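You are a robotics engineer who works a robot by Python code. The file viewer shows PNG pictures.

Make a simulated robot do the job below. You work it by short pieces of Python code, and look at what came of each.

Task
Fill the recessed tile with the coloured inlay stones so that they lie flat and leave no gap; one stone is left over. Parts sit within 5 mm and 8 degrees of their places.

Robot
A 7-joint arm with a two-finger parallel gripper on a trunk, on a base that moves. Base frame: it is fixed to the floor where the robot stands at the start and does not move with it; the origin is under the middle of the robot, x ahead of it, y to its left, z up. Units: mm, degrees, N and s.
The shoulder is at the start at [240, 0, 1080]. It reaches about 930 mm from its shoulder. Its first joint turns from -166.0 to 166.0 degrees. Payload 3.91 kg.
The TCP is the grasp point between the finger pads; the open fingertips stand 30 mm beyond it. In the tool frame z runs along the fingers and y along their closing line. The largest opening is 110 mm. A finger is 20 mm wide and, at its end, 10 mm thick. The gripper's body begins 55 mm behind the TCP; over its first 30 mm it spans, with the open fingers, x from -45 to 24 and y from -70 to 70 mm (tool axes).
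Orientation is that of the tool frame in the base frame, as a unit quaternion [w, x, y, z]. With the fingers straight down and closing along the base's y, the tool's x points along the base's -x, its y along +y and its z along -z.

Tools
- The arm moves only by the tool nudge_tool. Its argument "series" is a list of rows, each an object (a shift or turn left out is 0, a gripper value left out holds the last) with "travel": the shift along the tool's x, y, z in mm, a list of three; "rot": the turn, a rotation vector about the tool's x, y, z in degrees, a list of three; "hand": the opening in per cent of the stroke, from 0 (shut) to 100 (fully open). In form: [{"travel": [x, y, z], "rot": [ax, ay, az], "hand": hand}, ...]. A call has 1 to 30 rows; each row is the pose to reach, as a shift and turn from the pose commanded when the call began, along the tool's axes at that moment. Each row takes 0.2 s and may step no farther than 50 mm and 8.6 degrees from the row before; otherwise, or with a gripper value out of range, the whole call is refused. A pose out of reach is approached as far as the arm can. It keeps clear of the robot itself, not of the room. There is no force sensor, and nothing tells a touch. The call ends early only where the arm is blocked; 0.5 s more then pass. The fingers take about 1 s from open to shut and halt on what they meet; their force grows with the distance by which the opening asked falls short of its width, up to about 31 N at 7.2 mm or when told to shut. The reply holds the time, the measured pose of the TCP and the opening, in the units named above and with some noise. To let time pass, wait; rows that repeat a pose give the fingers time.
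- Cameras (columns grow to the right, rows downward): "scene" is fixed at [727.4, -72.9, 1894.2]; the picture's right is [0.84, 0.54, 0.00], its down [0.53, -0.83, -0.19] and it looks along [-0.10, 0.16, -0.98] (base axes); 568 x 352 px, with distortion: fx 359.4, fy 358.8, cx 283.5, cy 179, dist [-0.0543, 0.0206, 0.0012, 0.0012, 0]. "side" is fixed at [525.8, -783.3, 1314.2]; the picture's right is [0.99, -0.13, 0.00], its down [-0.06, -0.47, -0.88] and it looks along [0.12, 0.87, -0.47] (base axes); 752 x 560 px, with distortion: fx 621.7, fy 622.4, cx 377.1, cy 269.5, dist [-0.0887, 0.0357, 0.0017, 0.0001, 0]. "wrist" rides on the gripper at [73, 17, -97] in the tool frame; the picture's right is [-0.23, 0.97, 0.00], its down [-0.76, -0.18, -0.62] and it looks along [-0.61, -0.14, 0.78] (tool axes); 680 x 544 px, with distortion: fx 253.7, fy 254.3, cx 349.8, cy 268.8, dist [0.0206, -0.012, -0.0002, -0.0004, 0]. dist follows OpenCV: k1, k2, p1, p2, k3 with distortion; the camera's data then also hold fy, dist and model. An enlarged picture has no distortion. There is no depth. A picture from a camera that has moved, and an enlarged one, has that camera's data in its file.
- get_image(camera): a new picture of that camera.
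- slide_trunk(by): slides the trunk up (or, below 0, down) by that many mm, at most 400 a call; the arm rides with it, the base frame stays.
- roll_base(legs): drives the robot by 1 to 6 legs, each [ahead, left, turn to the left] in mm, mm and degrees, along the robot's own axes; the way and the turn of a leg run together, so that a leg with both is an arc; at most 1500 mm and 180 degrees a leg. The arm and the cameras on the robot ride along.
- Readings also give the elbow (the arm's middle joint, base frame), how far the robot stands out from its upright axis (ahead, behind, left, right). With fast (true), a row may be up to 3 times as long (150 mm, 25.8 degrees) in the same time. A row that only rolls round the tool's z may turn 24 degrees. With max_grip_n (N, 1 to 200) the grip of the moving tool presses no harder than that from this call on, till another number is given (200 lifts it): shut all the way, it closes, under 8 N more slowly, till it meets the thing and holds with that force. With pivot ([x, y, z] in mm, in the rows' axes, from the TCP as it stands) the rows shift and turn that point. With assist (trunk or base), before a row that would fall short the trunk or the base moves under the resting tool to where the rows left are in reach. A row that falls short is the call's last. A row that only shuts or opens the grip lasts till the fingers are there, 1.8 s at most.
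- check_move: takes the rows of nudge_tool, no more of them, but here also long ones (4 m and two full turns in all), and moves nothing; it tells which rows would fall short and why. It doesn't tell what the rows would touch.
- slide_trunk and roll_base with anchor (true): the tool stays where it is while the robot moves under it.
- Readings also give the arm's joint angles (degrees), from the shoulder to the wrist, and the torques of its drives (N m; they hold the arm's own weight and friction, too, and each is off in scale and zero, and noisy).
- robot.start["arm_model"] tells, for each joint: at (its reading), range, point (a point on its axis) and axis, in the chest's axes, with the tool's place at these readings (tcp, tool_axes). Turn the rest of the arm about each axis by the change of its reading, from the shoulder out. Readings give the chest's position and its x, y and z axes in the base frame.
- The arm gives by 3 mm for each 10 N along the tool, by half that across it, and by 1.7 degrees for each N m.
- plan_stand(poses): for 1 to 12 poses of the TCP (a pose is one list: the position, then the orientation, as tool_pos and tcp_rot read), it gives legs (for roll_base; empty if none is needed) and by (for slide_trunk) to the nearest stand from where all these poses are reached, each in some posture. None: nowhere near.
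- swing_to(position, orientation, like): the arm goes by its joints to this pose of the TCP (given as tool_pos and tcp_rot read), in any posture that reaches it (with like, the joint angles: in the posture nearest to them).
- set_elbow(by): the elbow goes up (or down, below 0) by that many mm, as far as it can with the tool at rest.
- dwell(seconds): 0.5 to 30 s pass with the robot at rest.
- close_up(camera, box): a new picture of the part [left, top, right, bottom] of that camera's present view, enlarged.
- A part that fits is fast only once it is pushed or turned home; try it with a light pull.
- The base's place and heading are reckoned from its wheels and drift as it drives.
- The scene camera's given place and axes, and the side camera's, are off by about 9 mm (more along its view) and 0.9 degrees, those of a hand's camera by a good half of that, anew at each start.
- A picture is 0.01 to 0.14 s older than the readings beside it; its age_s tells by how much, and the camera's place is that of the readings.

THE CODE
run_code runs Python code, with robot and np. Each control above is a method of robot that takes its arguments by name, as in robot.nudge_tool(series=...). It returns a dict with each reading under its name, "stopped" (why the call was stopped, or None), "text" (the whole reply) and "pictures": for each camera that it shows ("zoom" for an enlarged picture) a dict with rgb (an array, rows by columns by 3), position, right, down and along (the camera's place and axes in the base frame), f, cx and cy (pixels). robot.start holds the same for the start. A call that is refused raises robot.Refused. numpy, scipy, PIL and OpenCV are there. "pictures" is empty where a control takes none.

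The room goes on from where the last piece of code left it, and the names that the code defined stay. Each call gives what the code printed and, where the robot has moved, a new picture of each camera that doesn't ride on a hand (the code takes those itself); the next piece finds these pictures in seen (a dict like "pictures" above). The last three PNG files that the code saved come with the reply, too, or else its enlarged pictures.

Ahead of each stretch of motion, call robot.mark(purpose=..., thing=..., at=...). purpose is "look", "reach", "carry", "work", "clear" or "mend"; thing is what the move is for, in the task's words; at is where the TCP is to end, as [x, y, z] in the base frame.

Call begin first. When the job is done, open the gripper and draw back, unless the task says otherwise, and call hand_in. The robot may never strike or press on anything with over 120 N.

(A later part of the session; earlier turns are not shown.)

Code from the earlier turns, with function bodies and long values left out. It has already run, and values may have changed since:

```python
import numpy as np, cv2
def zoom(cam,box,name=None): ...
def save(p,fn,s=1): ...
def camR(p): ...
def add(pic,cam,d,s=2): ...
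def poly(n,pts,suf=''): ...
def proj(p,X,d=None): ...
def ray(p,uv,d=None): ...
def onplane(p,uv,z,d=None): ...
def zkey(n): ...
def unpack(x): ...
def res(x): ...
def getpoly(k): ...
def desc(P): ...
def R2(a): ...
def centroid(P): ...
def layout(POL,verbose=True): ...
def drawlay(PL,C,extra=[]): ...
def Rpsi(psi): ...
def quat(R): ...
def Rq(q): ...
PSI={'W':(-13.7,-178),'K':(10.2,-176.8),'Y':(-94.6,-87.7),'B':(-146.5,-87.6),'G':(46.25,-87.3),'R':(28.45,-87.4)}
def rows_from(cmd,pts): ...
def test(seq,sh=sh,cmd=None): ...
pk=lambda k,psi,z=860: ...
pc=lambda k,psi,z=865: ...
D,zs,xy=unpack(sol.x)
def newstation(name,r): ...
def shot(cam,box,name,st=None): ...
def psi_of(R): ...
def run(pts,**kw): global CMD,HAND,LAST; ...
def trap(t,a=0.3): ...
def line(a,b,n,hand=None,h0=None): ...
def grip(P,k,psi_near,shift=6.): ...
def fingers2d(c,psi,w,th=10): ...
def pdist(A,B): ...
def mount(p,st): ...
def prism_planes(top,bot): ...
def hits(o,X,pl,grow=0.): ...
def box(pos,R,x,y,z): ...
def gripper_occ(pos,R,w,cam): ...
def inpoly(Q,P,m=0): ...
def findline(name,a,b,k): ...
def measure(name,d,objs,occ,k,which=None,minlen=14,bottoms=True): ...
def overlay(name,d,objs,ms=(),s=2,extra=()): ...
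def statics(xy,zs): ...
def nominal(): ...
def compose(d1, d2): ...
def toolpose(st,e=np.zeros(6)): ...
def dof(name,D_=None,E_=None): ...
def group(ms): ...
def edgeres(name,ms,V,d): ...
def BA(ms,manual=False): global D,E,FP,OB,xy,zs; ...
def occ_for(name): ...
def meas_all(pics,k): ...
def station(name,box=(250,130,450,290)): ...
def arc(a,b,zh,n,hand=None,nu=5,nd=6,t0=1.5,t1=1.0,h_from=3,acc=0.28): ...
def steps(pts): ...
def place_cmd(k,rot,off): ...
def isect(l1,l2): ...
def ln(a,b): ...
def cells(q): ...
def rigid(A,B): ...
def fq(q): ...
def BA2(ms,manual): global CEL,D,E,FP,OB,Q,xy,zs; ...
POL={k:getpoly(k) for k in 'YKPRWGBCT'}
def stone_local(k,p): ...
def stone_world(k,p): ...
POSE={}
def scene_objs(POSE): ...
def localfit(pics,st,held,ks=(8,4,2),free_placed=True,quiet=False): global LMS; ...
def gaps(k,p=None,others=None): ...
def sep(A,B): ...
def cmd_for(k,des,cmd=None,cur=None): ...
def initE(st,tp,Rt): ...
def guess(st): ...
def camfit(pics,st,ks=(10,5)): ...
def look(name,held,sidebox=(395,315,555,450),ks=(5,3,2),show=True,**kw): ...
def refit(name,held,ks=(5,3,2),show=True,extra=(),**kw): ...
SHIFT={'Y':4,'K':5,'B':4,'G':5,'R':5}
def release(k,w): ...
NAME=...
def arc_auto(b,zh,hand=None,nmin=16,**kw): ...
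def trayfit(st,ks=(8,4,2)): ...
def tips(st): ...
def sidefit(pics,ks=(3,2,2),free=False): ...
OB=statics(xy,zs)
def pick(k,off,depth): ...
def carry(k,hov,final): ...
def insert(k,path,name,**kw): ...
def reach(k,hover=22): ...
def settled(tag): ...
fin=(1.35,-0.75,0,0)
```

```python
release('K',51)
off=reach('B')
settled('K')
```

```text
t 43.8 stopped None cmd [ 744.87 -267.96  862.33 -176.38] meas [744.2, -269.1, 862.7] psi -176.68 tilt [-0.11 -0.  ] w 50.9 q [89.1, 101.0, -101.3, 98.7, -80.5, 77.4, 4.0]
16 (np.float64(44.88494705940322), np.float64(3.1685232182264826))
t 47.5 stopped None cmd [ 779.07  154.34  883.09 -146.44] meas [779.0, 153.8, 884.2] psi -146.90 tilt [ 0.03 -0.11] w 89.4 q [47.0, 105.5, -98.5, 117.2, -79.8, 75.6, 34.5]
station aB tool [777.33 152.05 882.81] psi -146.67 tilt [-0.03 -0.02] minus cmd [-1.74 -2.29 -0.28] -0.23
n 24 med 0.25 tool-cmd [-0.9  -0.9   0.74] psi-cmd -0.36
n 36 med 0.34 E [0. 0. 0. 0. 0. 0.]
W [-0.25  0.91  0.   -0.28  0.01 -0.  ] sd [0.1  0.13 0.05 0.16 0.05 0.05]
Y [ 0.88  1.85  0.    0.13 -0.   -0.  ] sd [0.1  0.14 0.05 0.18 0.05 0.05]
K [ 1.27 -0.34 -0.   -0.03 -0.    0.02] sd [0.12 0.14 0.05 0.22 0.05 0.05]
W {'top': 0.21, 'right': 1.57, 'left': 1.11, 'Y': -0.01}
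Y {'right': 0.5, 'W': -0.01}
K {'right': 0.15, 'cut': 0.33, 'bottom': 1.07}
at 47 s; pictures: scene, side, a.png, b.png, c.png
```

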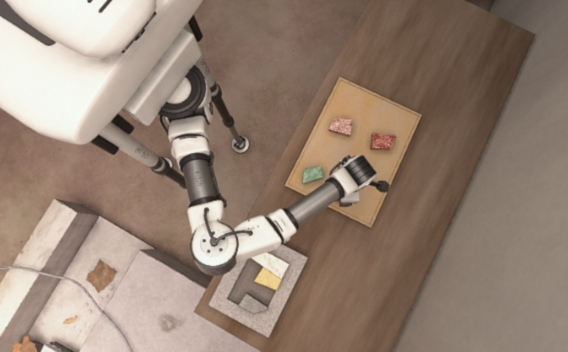

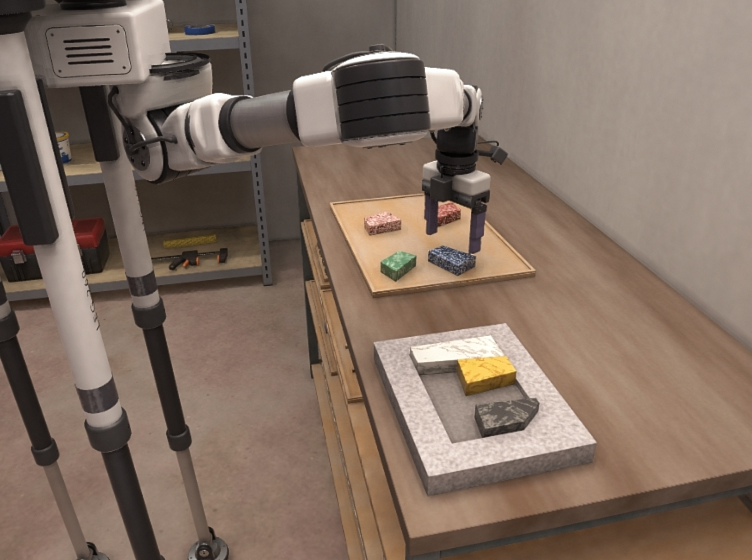

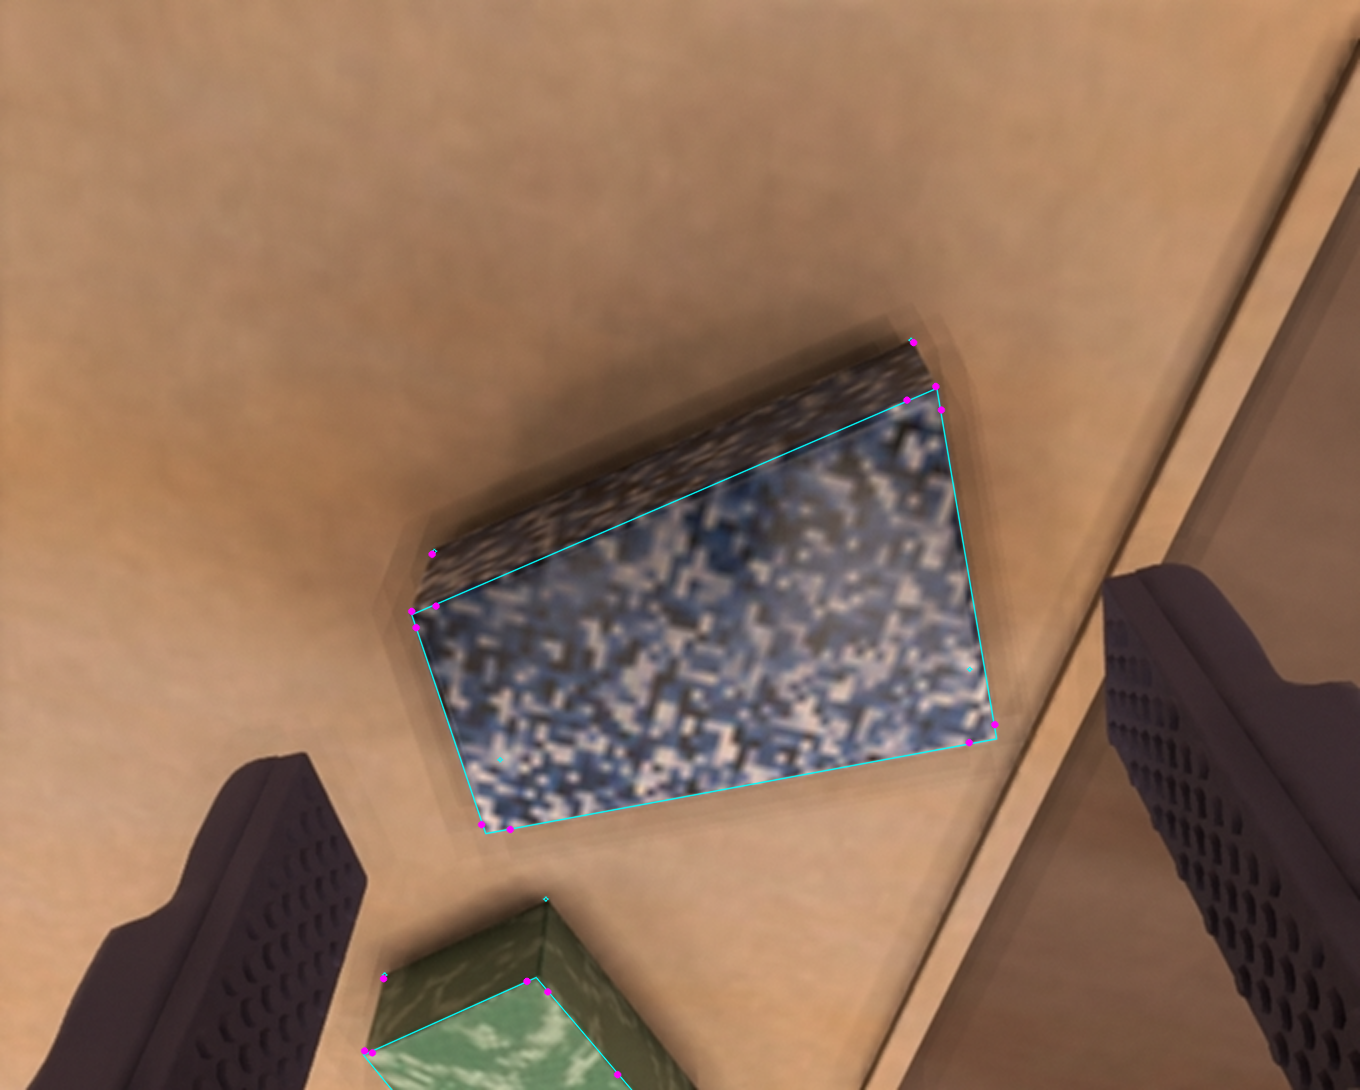

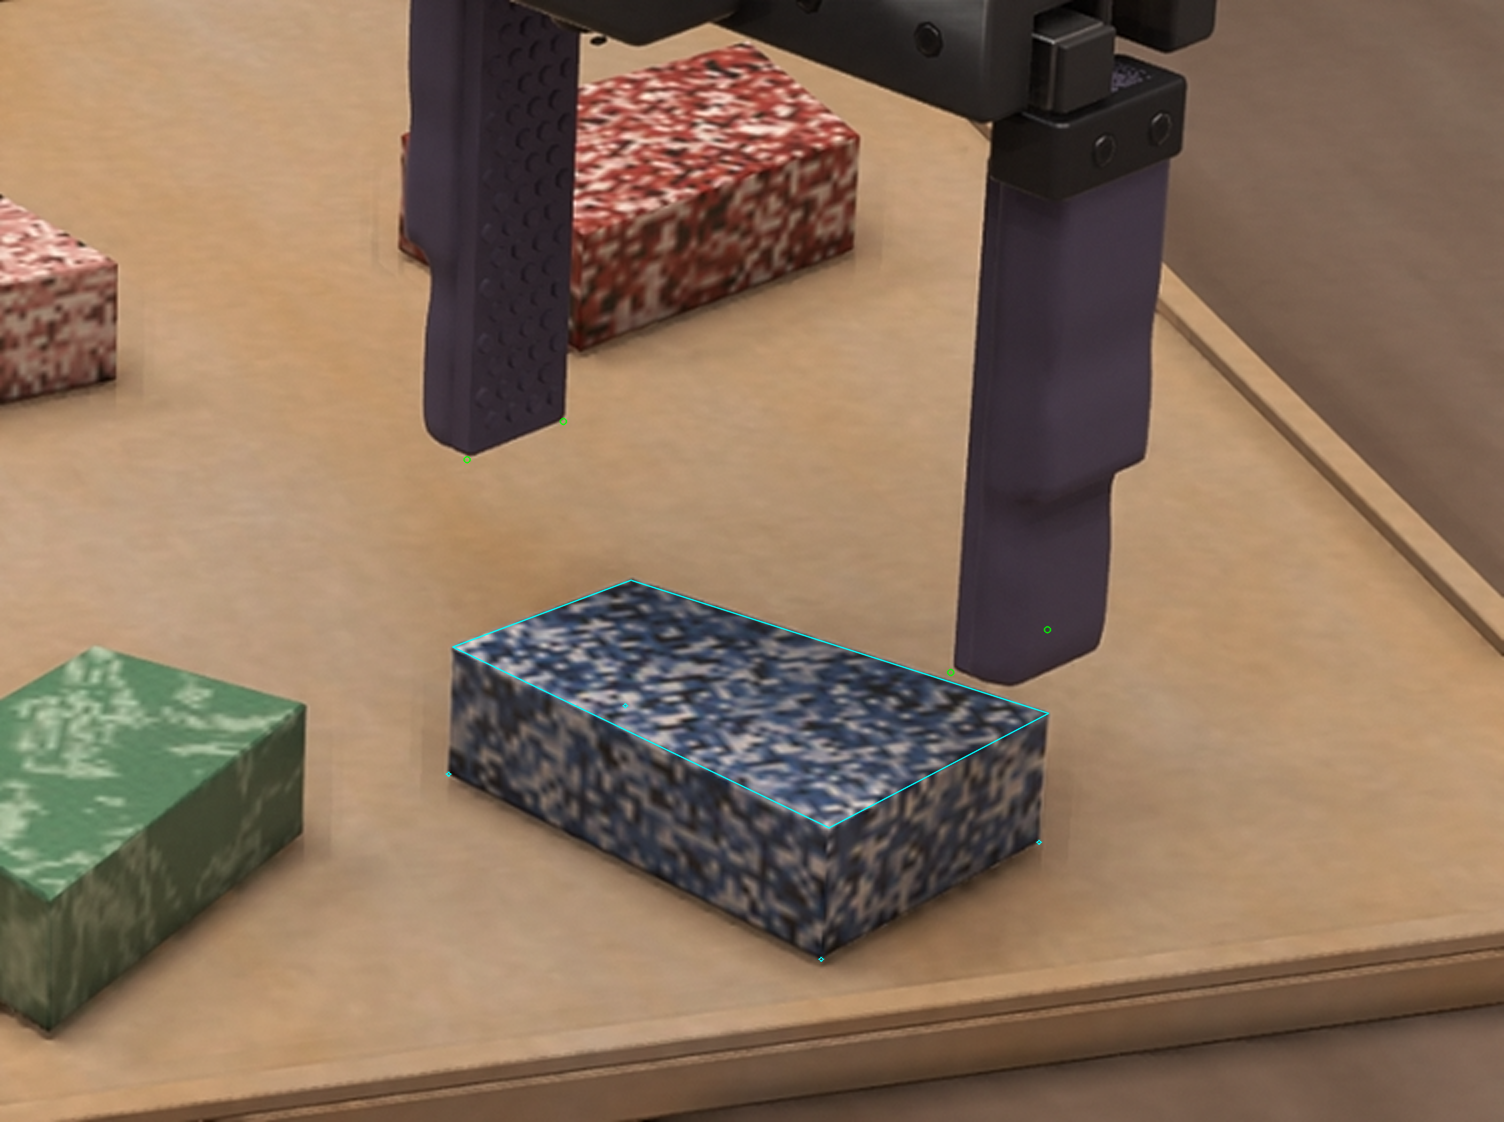

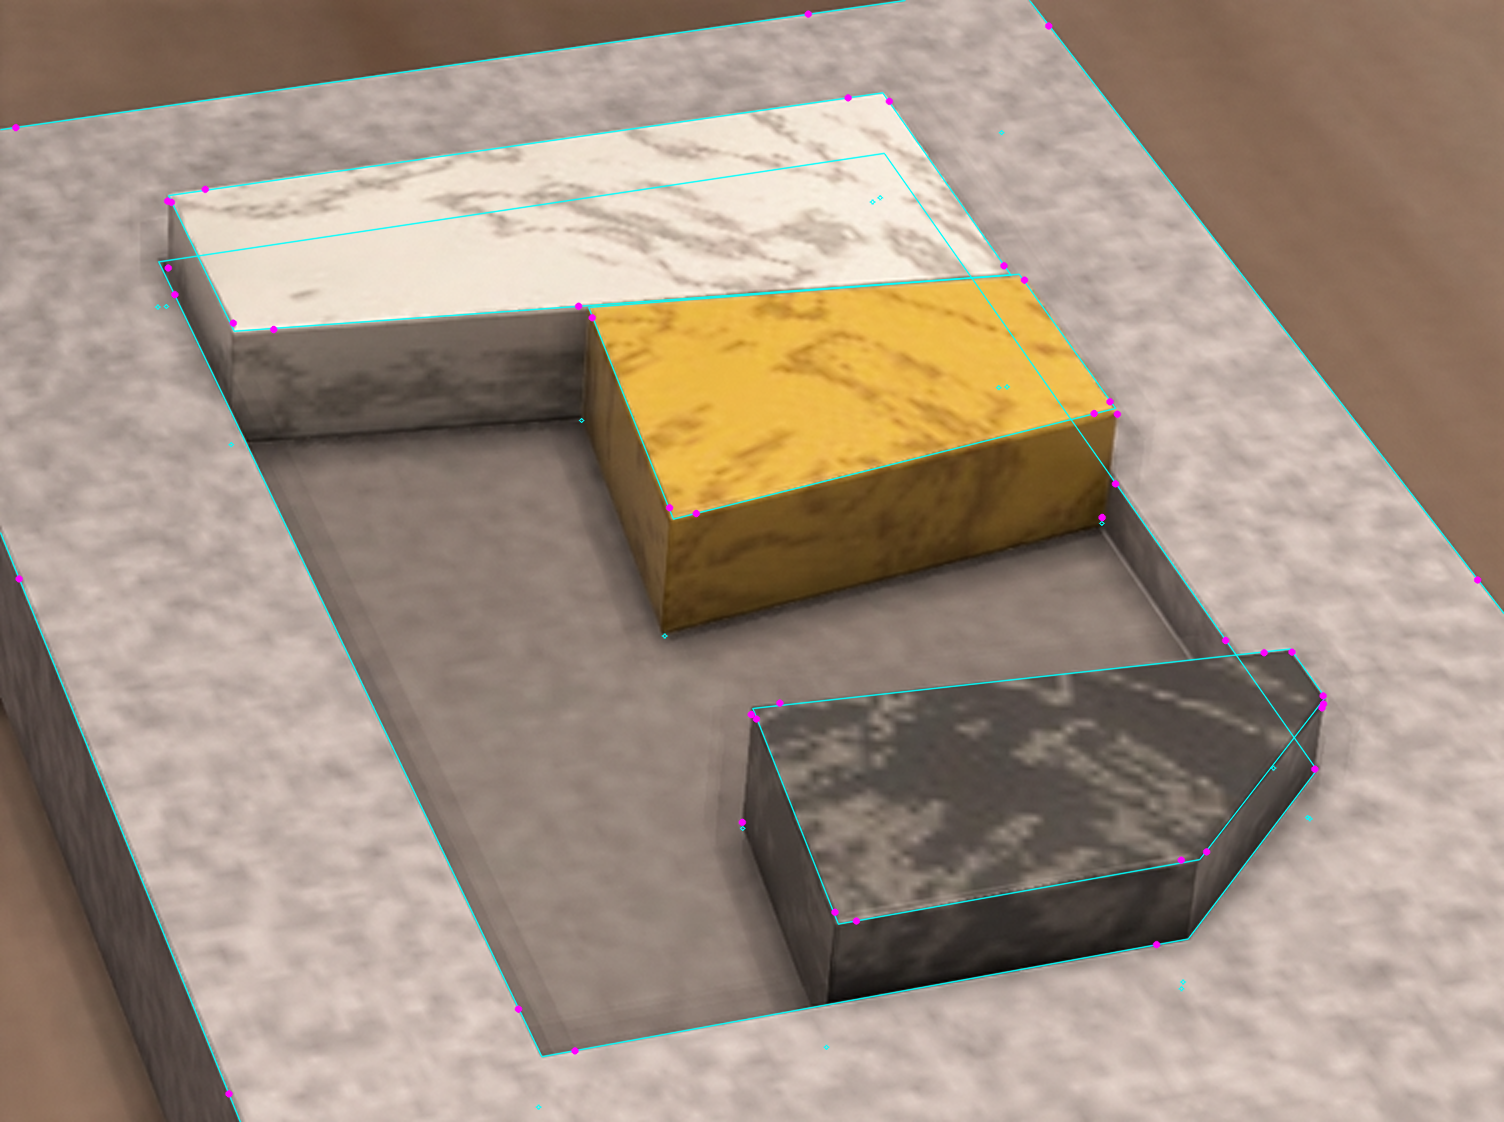

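```python
print(gaps('B',np.array([0,0.75,0,0,0,0])))
pick('B',[-0.6,-0.7,1.1],8.3)
carry('B',np.array([0,0.75,24.5,0.]),0)
look('hB','B',sidebox=(405,325,555,437),ks=(8,4,2))
```

```text
{'right': 1.42, 'Y': 2.32, 'K': 2.37}
t 49.8 stopped None cmd [ 779.67  155.04  851.69 -146.44] meas [779.9, 154.2, 852.0] psi -146.65 tilt [0. 0.] w 70.8 q [46.0, 103.2, -102.2, 117.0, -83.4, 73.4, 35.3]
expected width 71.6
station gB tool [778.96 152.7  852.39] psi -146.62 tilt [ 0.09 -0.07] minus cmd [-0.71 -2.34  0.69] -0.18
16 (np.float64(40.31969358802484), np.float64(6.236986004394893))
t 53.3 stopped None cmd [ 742.23 -223.92  887.78  -87.5 ] meas [742.1, -224.5, 888.2] psi -87.89 tilt [-0.17  0.16] w 70.8 q [89.8, 98.2, -94.3, 105.3, -83.1, 83.8, -77.4]
station hB tool [ 741.67 -226.89  886.98] psi -87.67 tilt [-0.1   0.08] minus cmd [-0.56 -2.97 -0.81] -0.18
n 63 med 0.28 E [ 1.08 -1.32 -2.98 -0.16 -0.21 -0.04]
W [-0.2   0.93  0.   -0.3   0.01  0.01] sd [0.09 0.14 0.05 0.15 0.05 0.05]
Y [ 1.1   1.86  0.   -0.36  0.   -0.  ] sd [0.14 0.23 0.05 0.23 0.05 0.05]
K [ 1.4  -0.14 -0.01  0.28 -0.01  0.01] sd [0.09 0.14 0.05 0.18 0.05 0.05]
B [ 0.42  1.15 25.12  0.29  1.11  0.51] sd [0.13 0.16 0.14 0.15 0.23 0.16]
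tool-cmd [ 0.56 -0.52  0.91] psi-cmd -0.28 tip z over floor 36.94
W {'top': 0.18, 'right': 1.52, 'left': 1.15, 'Y': 0.16}
Y {'right': 0.22, 'W': 0.16, 'B': 1.65}
K {'right': 0.05, 'cut': 0.41, 'bottom': 1.12, 'B': 2.58}
B {'right': 1.07, 'Y': 1.24, 'K': 2.96}
at 53 s; pictures: scene, side, a.png, b.png
```

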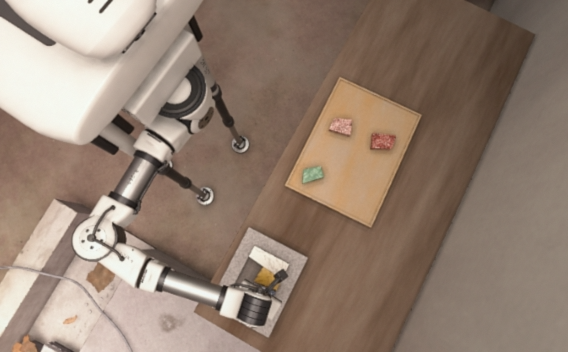

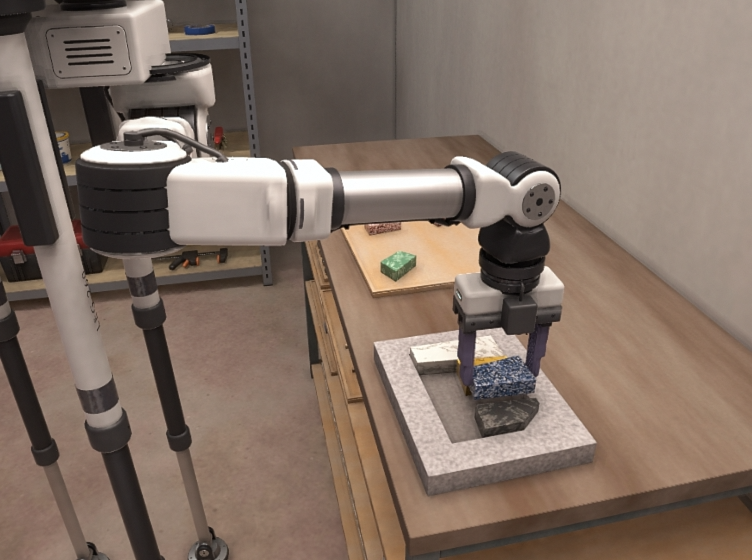

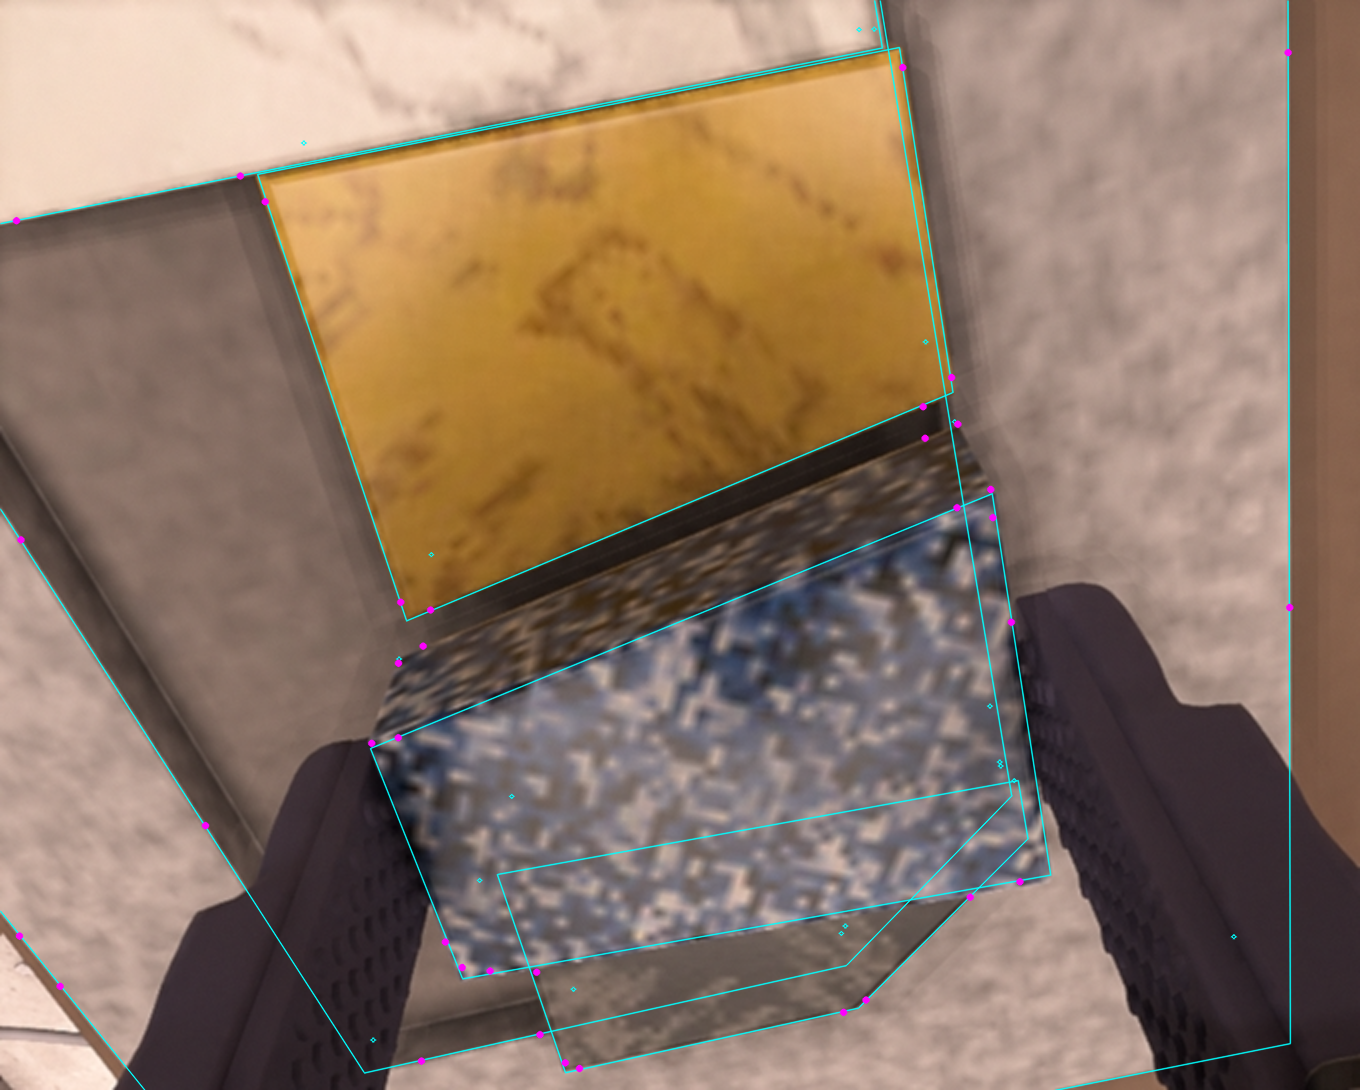

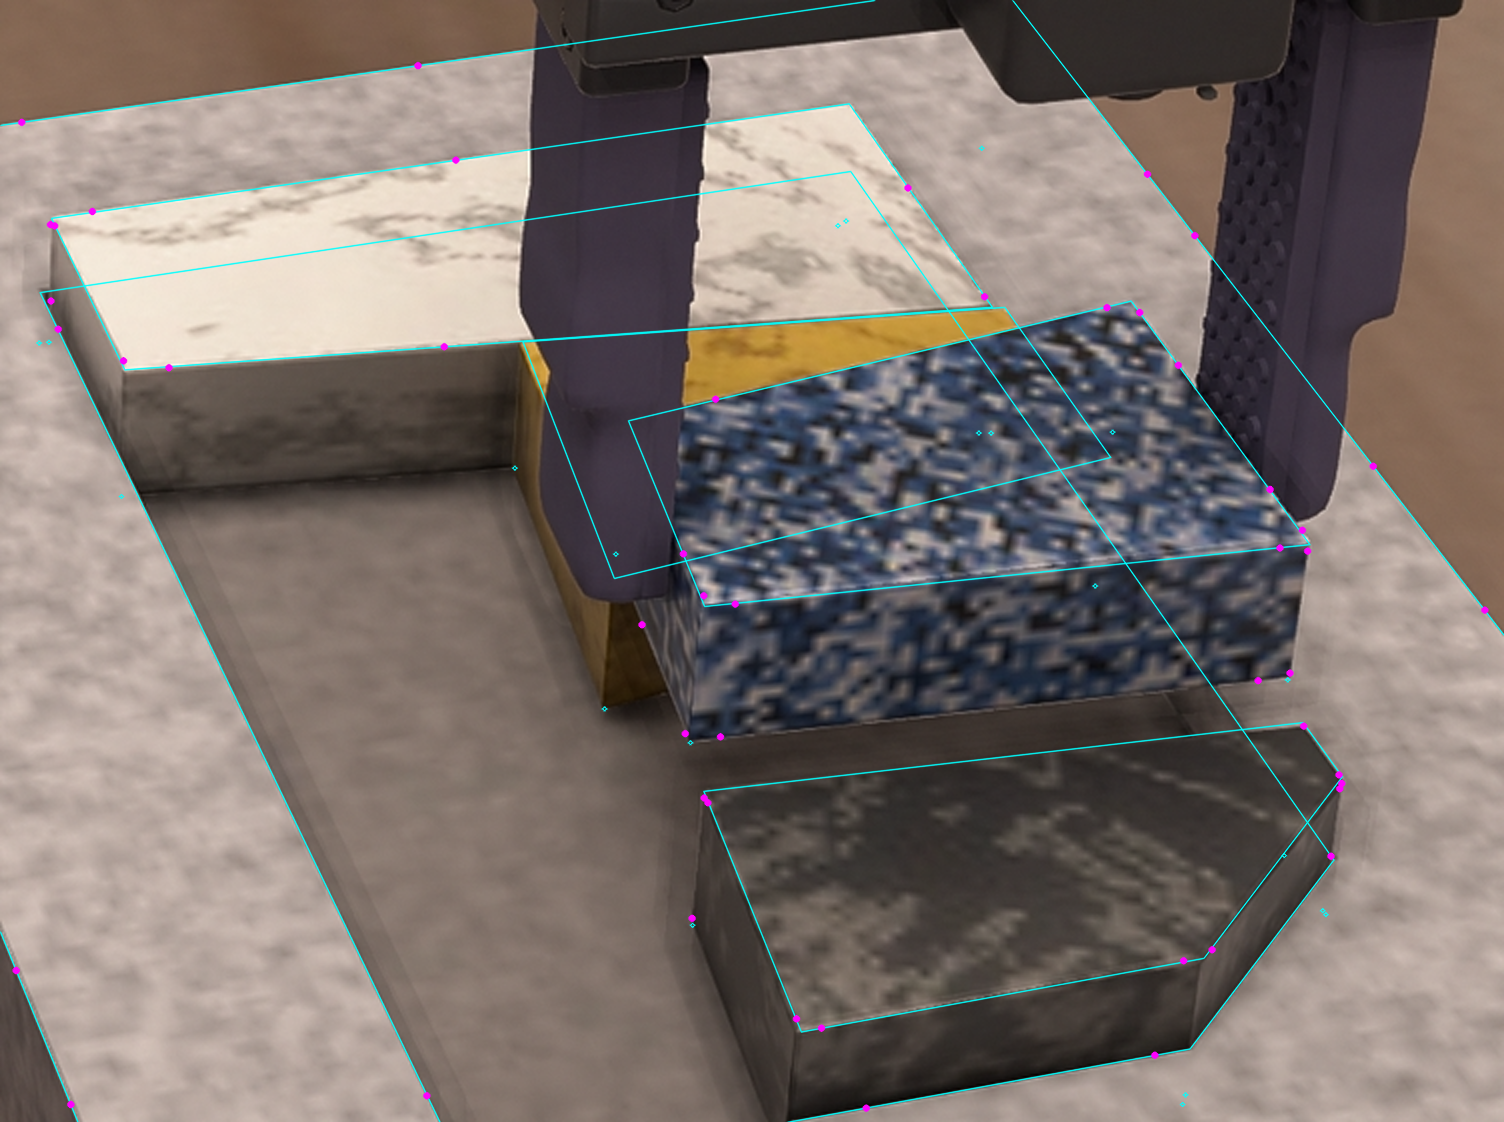

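```python
fin=(1.3,0.7,0,0)
insert('B',[(0,0.55,23.5,0),(-0.2,0.5,20,0),(-0.4,0.5,15,0),(-0.5,0.5,10,0),(-0.4,0.5,5.5,0),(0.2,0.55,2.2,0),(0.9,0.65,0.8,0),(1.3,0.7,0.2,0),fin],'iB',sidebox=(405,330,555,442))
```

```text
t 55.1 stopped None cmd [ 743.16 -224.27  862.66  -87.79] meas [742.3, -224.6, 862.9] psi -87.89 tilt [-0.16 -0.  ] w 70.8 q [89.4, 96.4, -96.7, 105.2, -85.5, 81.9, -77.1]
station iB tool [ 743.91 -226.7   861.89] psi -87.86 tilt [-0.05 -0.01] minus cmd [ 0.75 -2.43 -0.78] -0.07
n 54 med 0.32 E [-1.07 -1.   -2.43 -0.06 -0.03 -0.11]
W [-0.15  0.95  0.01 -0.3   0.    0.  ] sd [0.12 0.14 0.05 0.15 0.05 0.05]
Y [ 0.97  1.9   0.   -0.27  0.   -0.01] sd [0.1  0.21 0.05 0.19 0.05 0.05]
K [ 1.23 -0.34  0.   -0.09  0.    0.02] sd [0.11 0.1  0.05 0.16 0.05 0.05]
B [ 0.97  1.25 -0.09  0.19  0.63  0.51] sd [0.13 0.13 0.13 0.15 0.21 0.16]
tool-cmd [ 0.07 -0.05  0.57] psi-cmd -0.00 tip z over floor 11.48
W {'top': 0.16, 'right': 1.47, 'left': 1.2, 'Y': 0.18}
Y {'right': 0.37, 'W': 0.18, 'B': 1.78}
K {'right': 0.18, 'cut': 0.32, 'bottom': 1.06, 'B': 2.79}
B {'right': 0.56, 'Y': 1.53, 'K': 3.0}
at 55 s; pictures: scene, side, a.png, b.png
```

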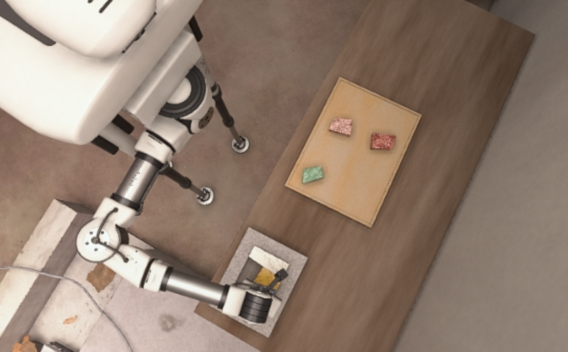

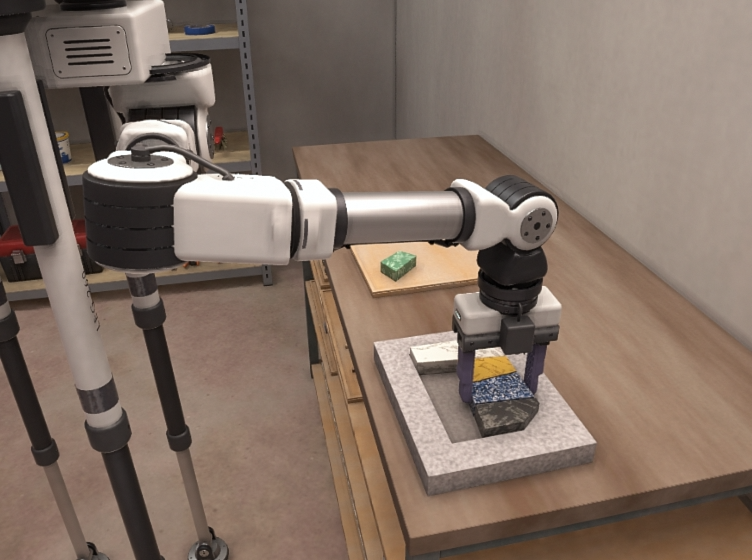

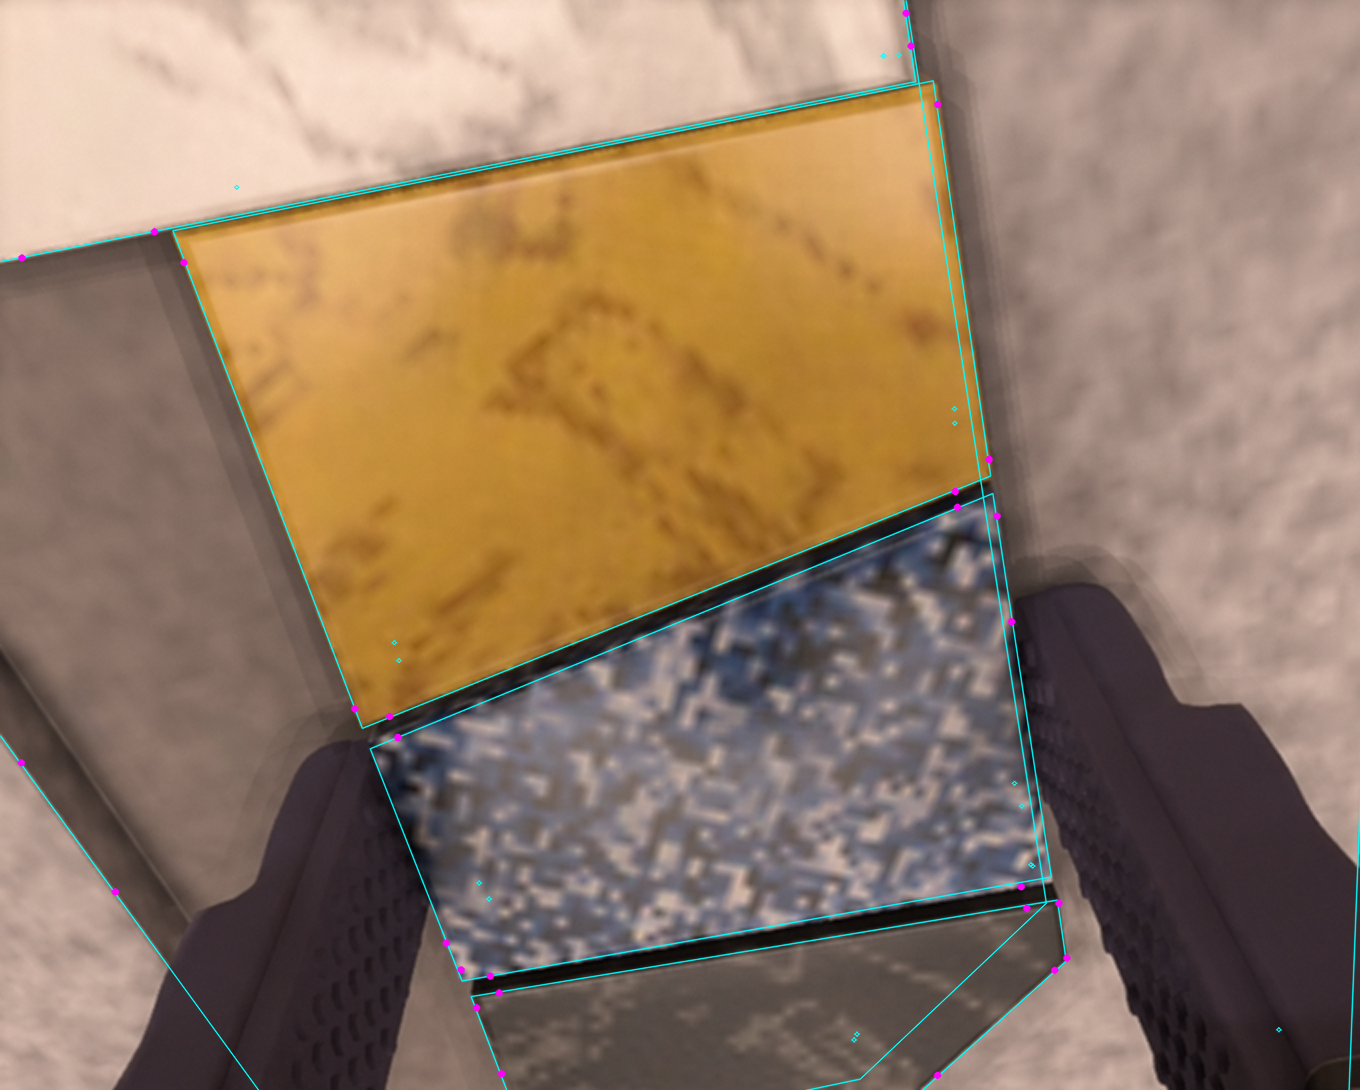

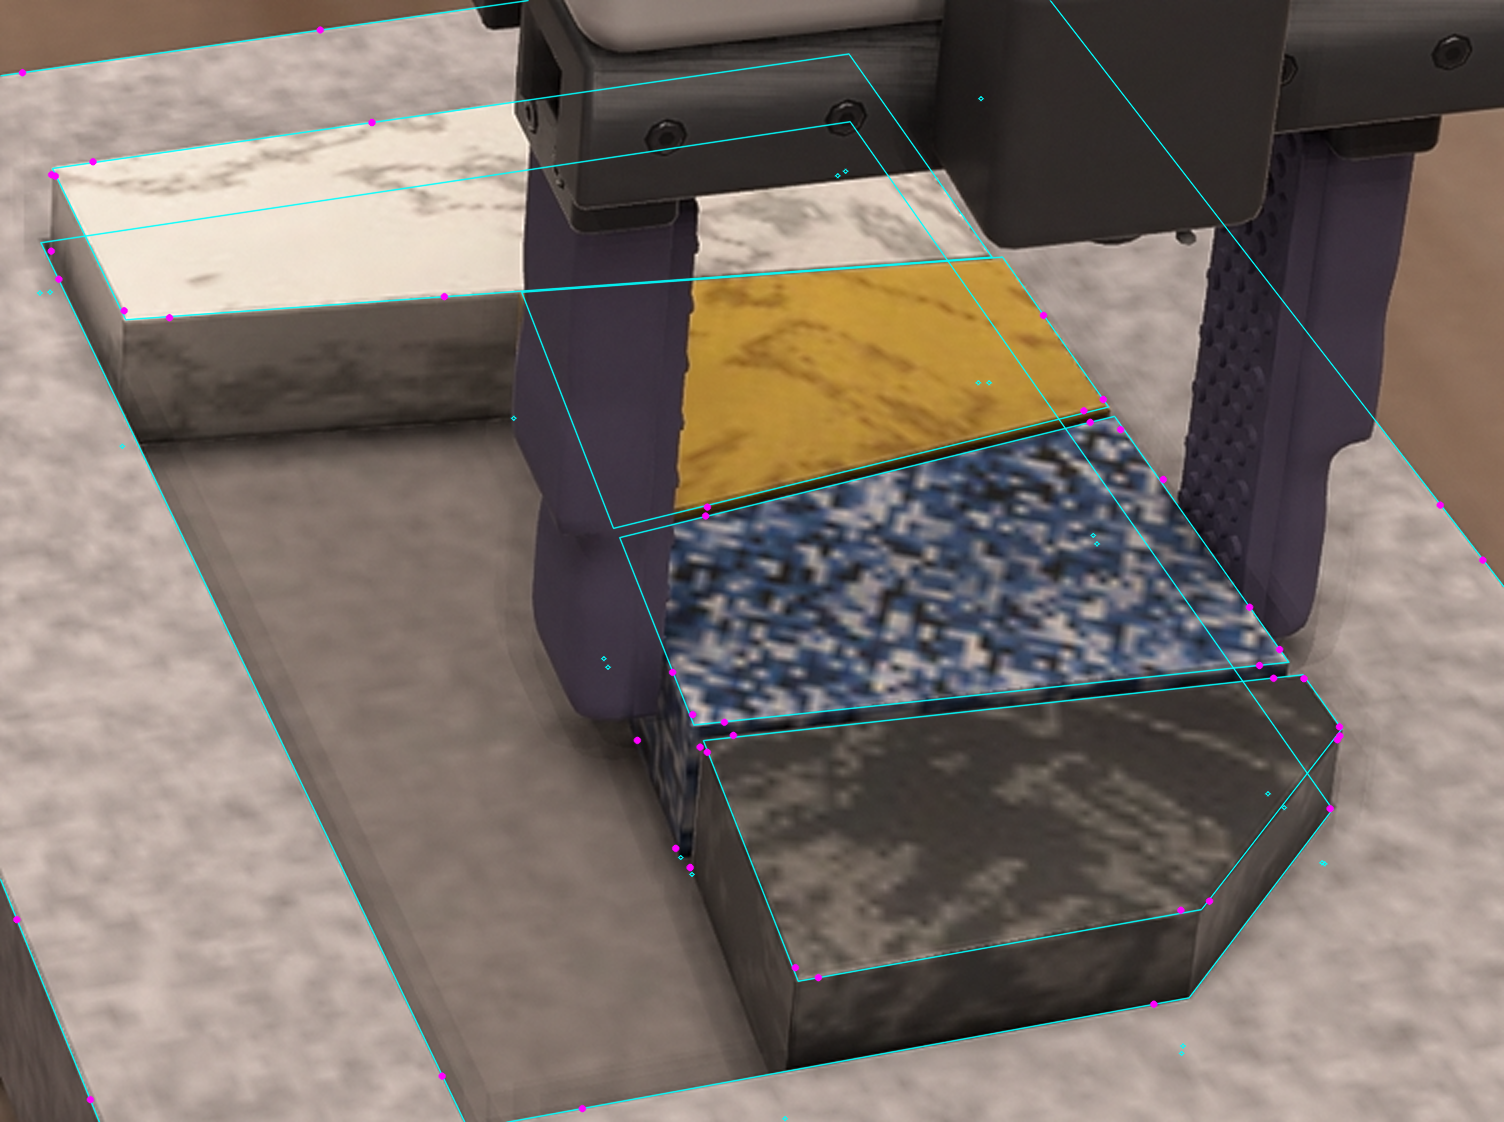

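```python
release('B',83)
off=reach('G')
settled('B')
```

```text
t 55.9 stopped None cmd [ 743.16 -224.27  862.66  -87.79] meas [742.4, -224.6, 862.9] psi -87.89 tilt [0. 0.] w 83.1 q [89.4, 96.4, -96.7, 105.2, -85.5, 81.9, -77.1]
23 (np.float64(23.708282308438914), np.float64(8.384635768377606))
t 60.9 stopped None cmd [685.59 150.42 883.09  46.28] meas [685.8, 150.6, 883.4] psi 46.05 tilt [-0.12 -0.3 ] w 56.0 q [54.3, 95.8, -90.9, 134.5, -86.4, 85.6, -146.1]
station aG tool [685.75 149.61 883.85] psi 46.10 tilt [-0.02 -0.27] minus cmd [ 0.17 -0.82  0.75] -0.18
n 10 med 0.26 tool-cmd [ 0.13 -0.38  1.22] psi-cmd -0.23
n 43 med 0.3 E [0. 0. 0. 0. 0. 0.]
W [-0.24  0.93  0.   -0.19  0.    0.  ] sd [0.09 0.13 0.05 0.16 0.05 0.05]
Y [ 0.85  1.79  0.    0.07  0.   -0.  ] sd [0.08 0.14 0.05 0.16 0.05 0.05]
K [ 1.22 -0.32 -0.   -0.1  -0.    0.02] sd [0.13 0.14 0.05 0.23 0.05 0.05]
B [ 0.6   1.09 -0.   -0.14  0.02  0.01] sd [0.12 0.12 0.05 0.2  0.05 0.05]
W {'top': 0.3, 'right': 1.6, 'left': 1.13, 'Y': 0.19}
Y {'right': 0.56, 'W': 0.19, 'B': 1.95}
K {'right': 0.18, 'cut': 0.34, 'bottom': 1.08, 'B': 2.74}
B {'right': 0.77, 'Y': 1.94, 'K': 2.75}
at 61 s; pictures: scene, side, a.png, b.png, c.png
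```

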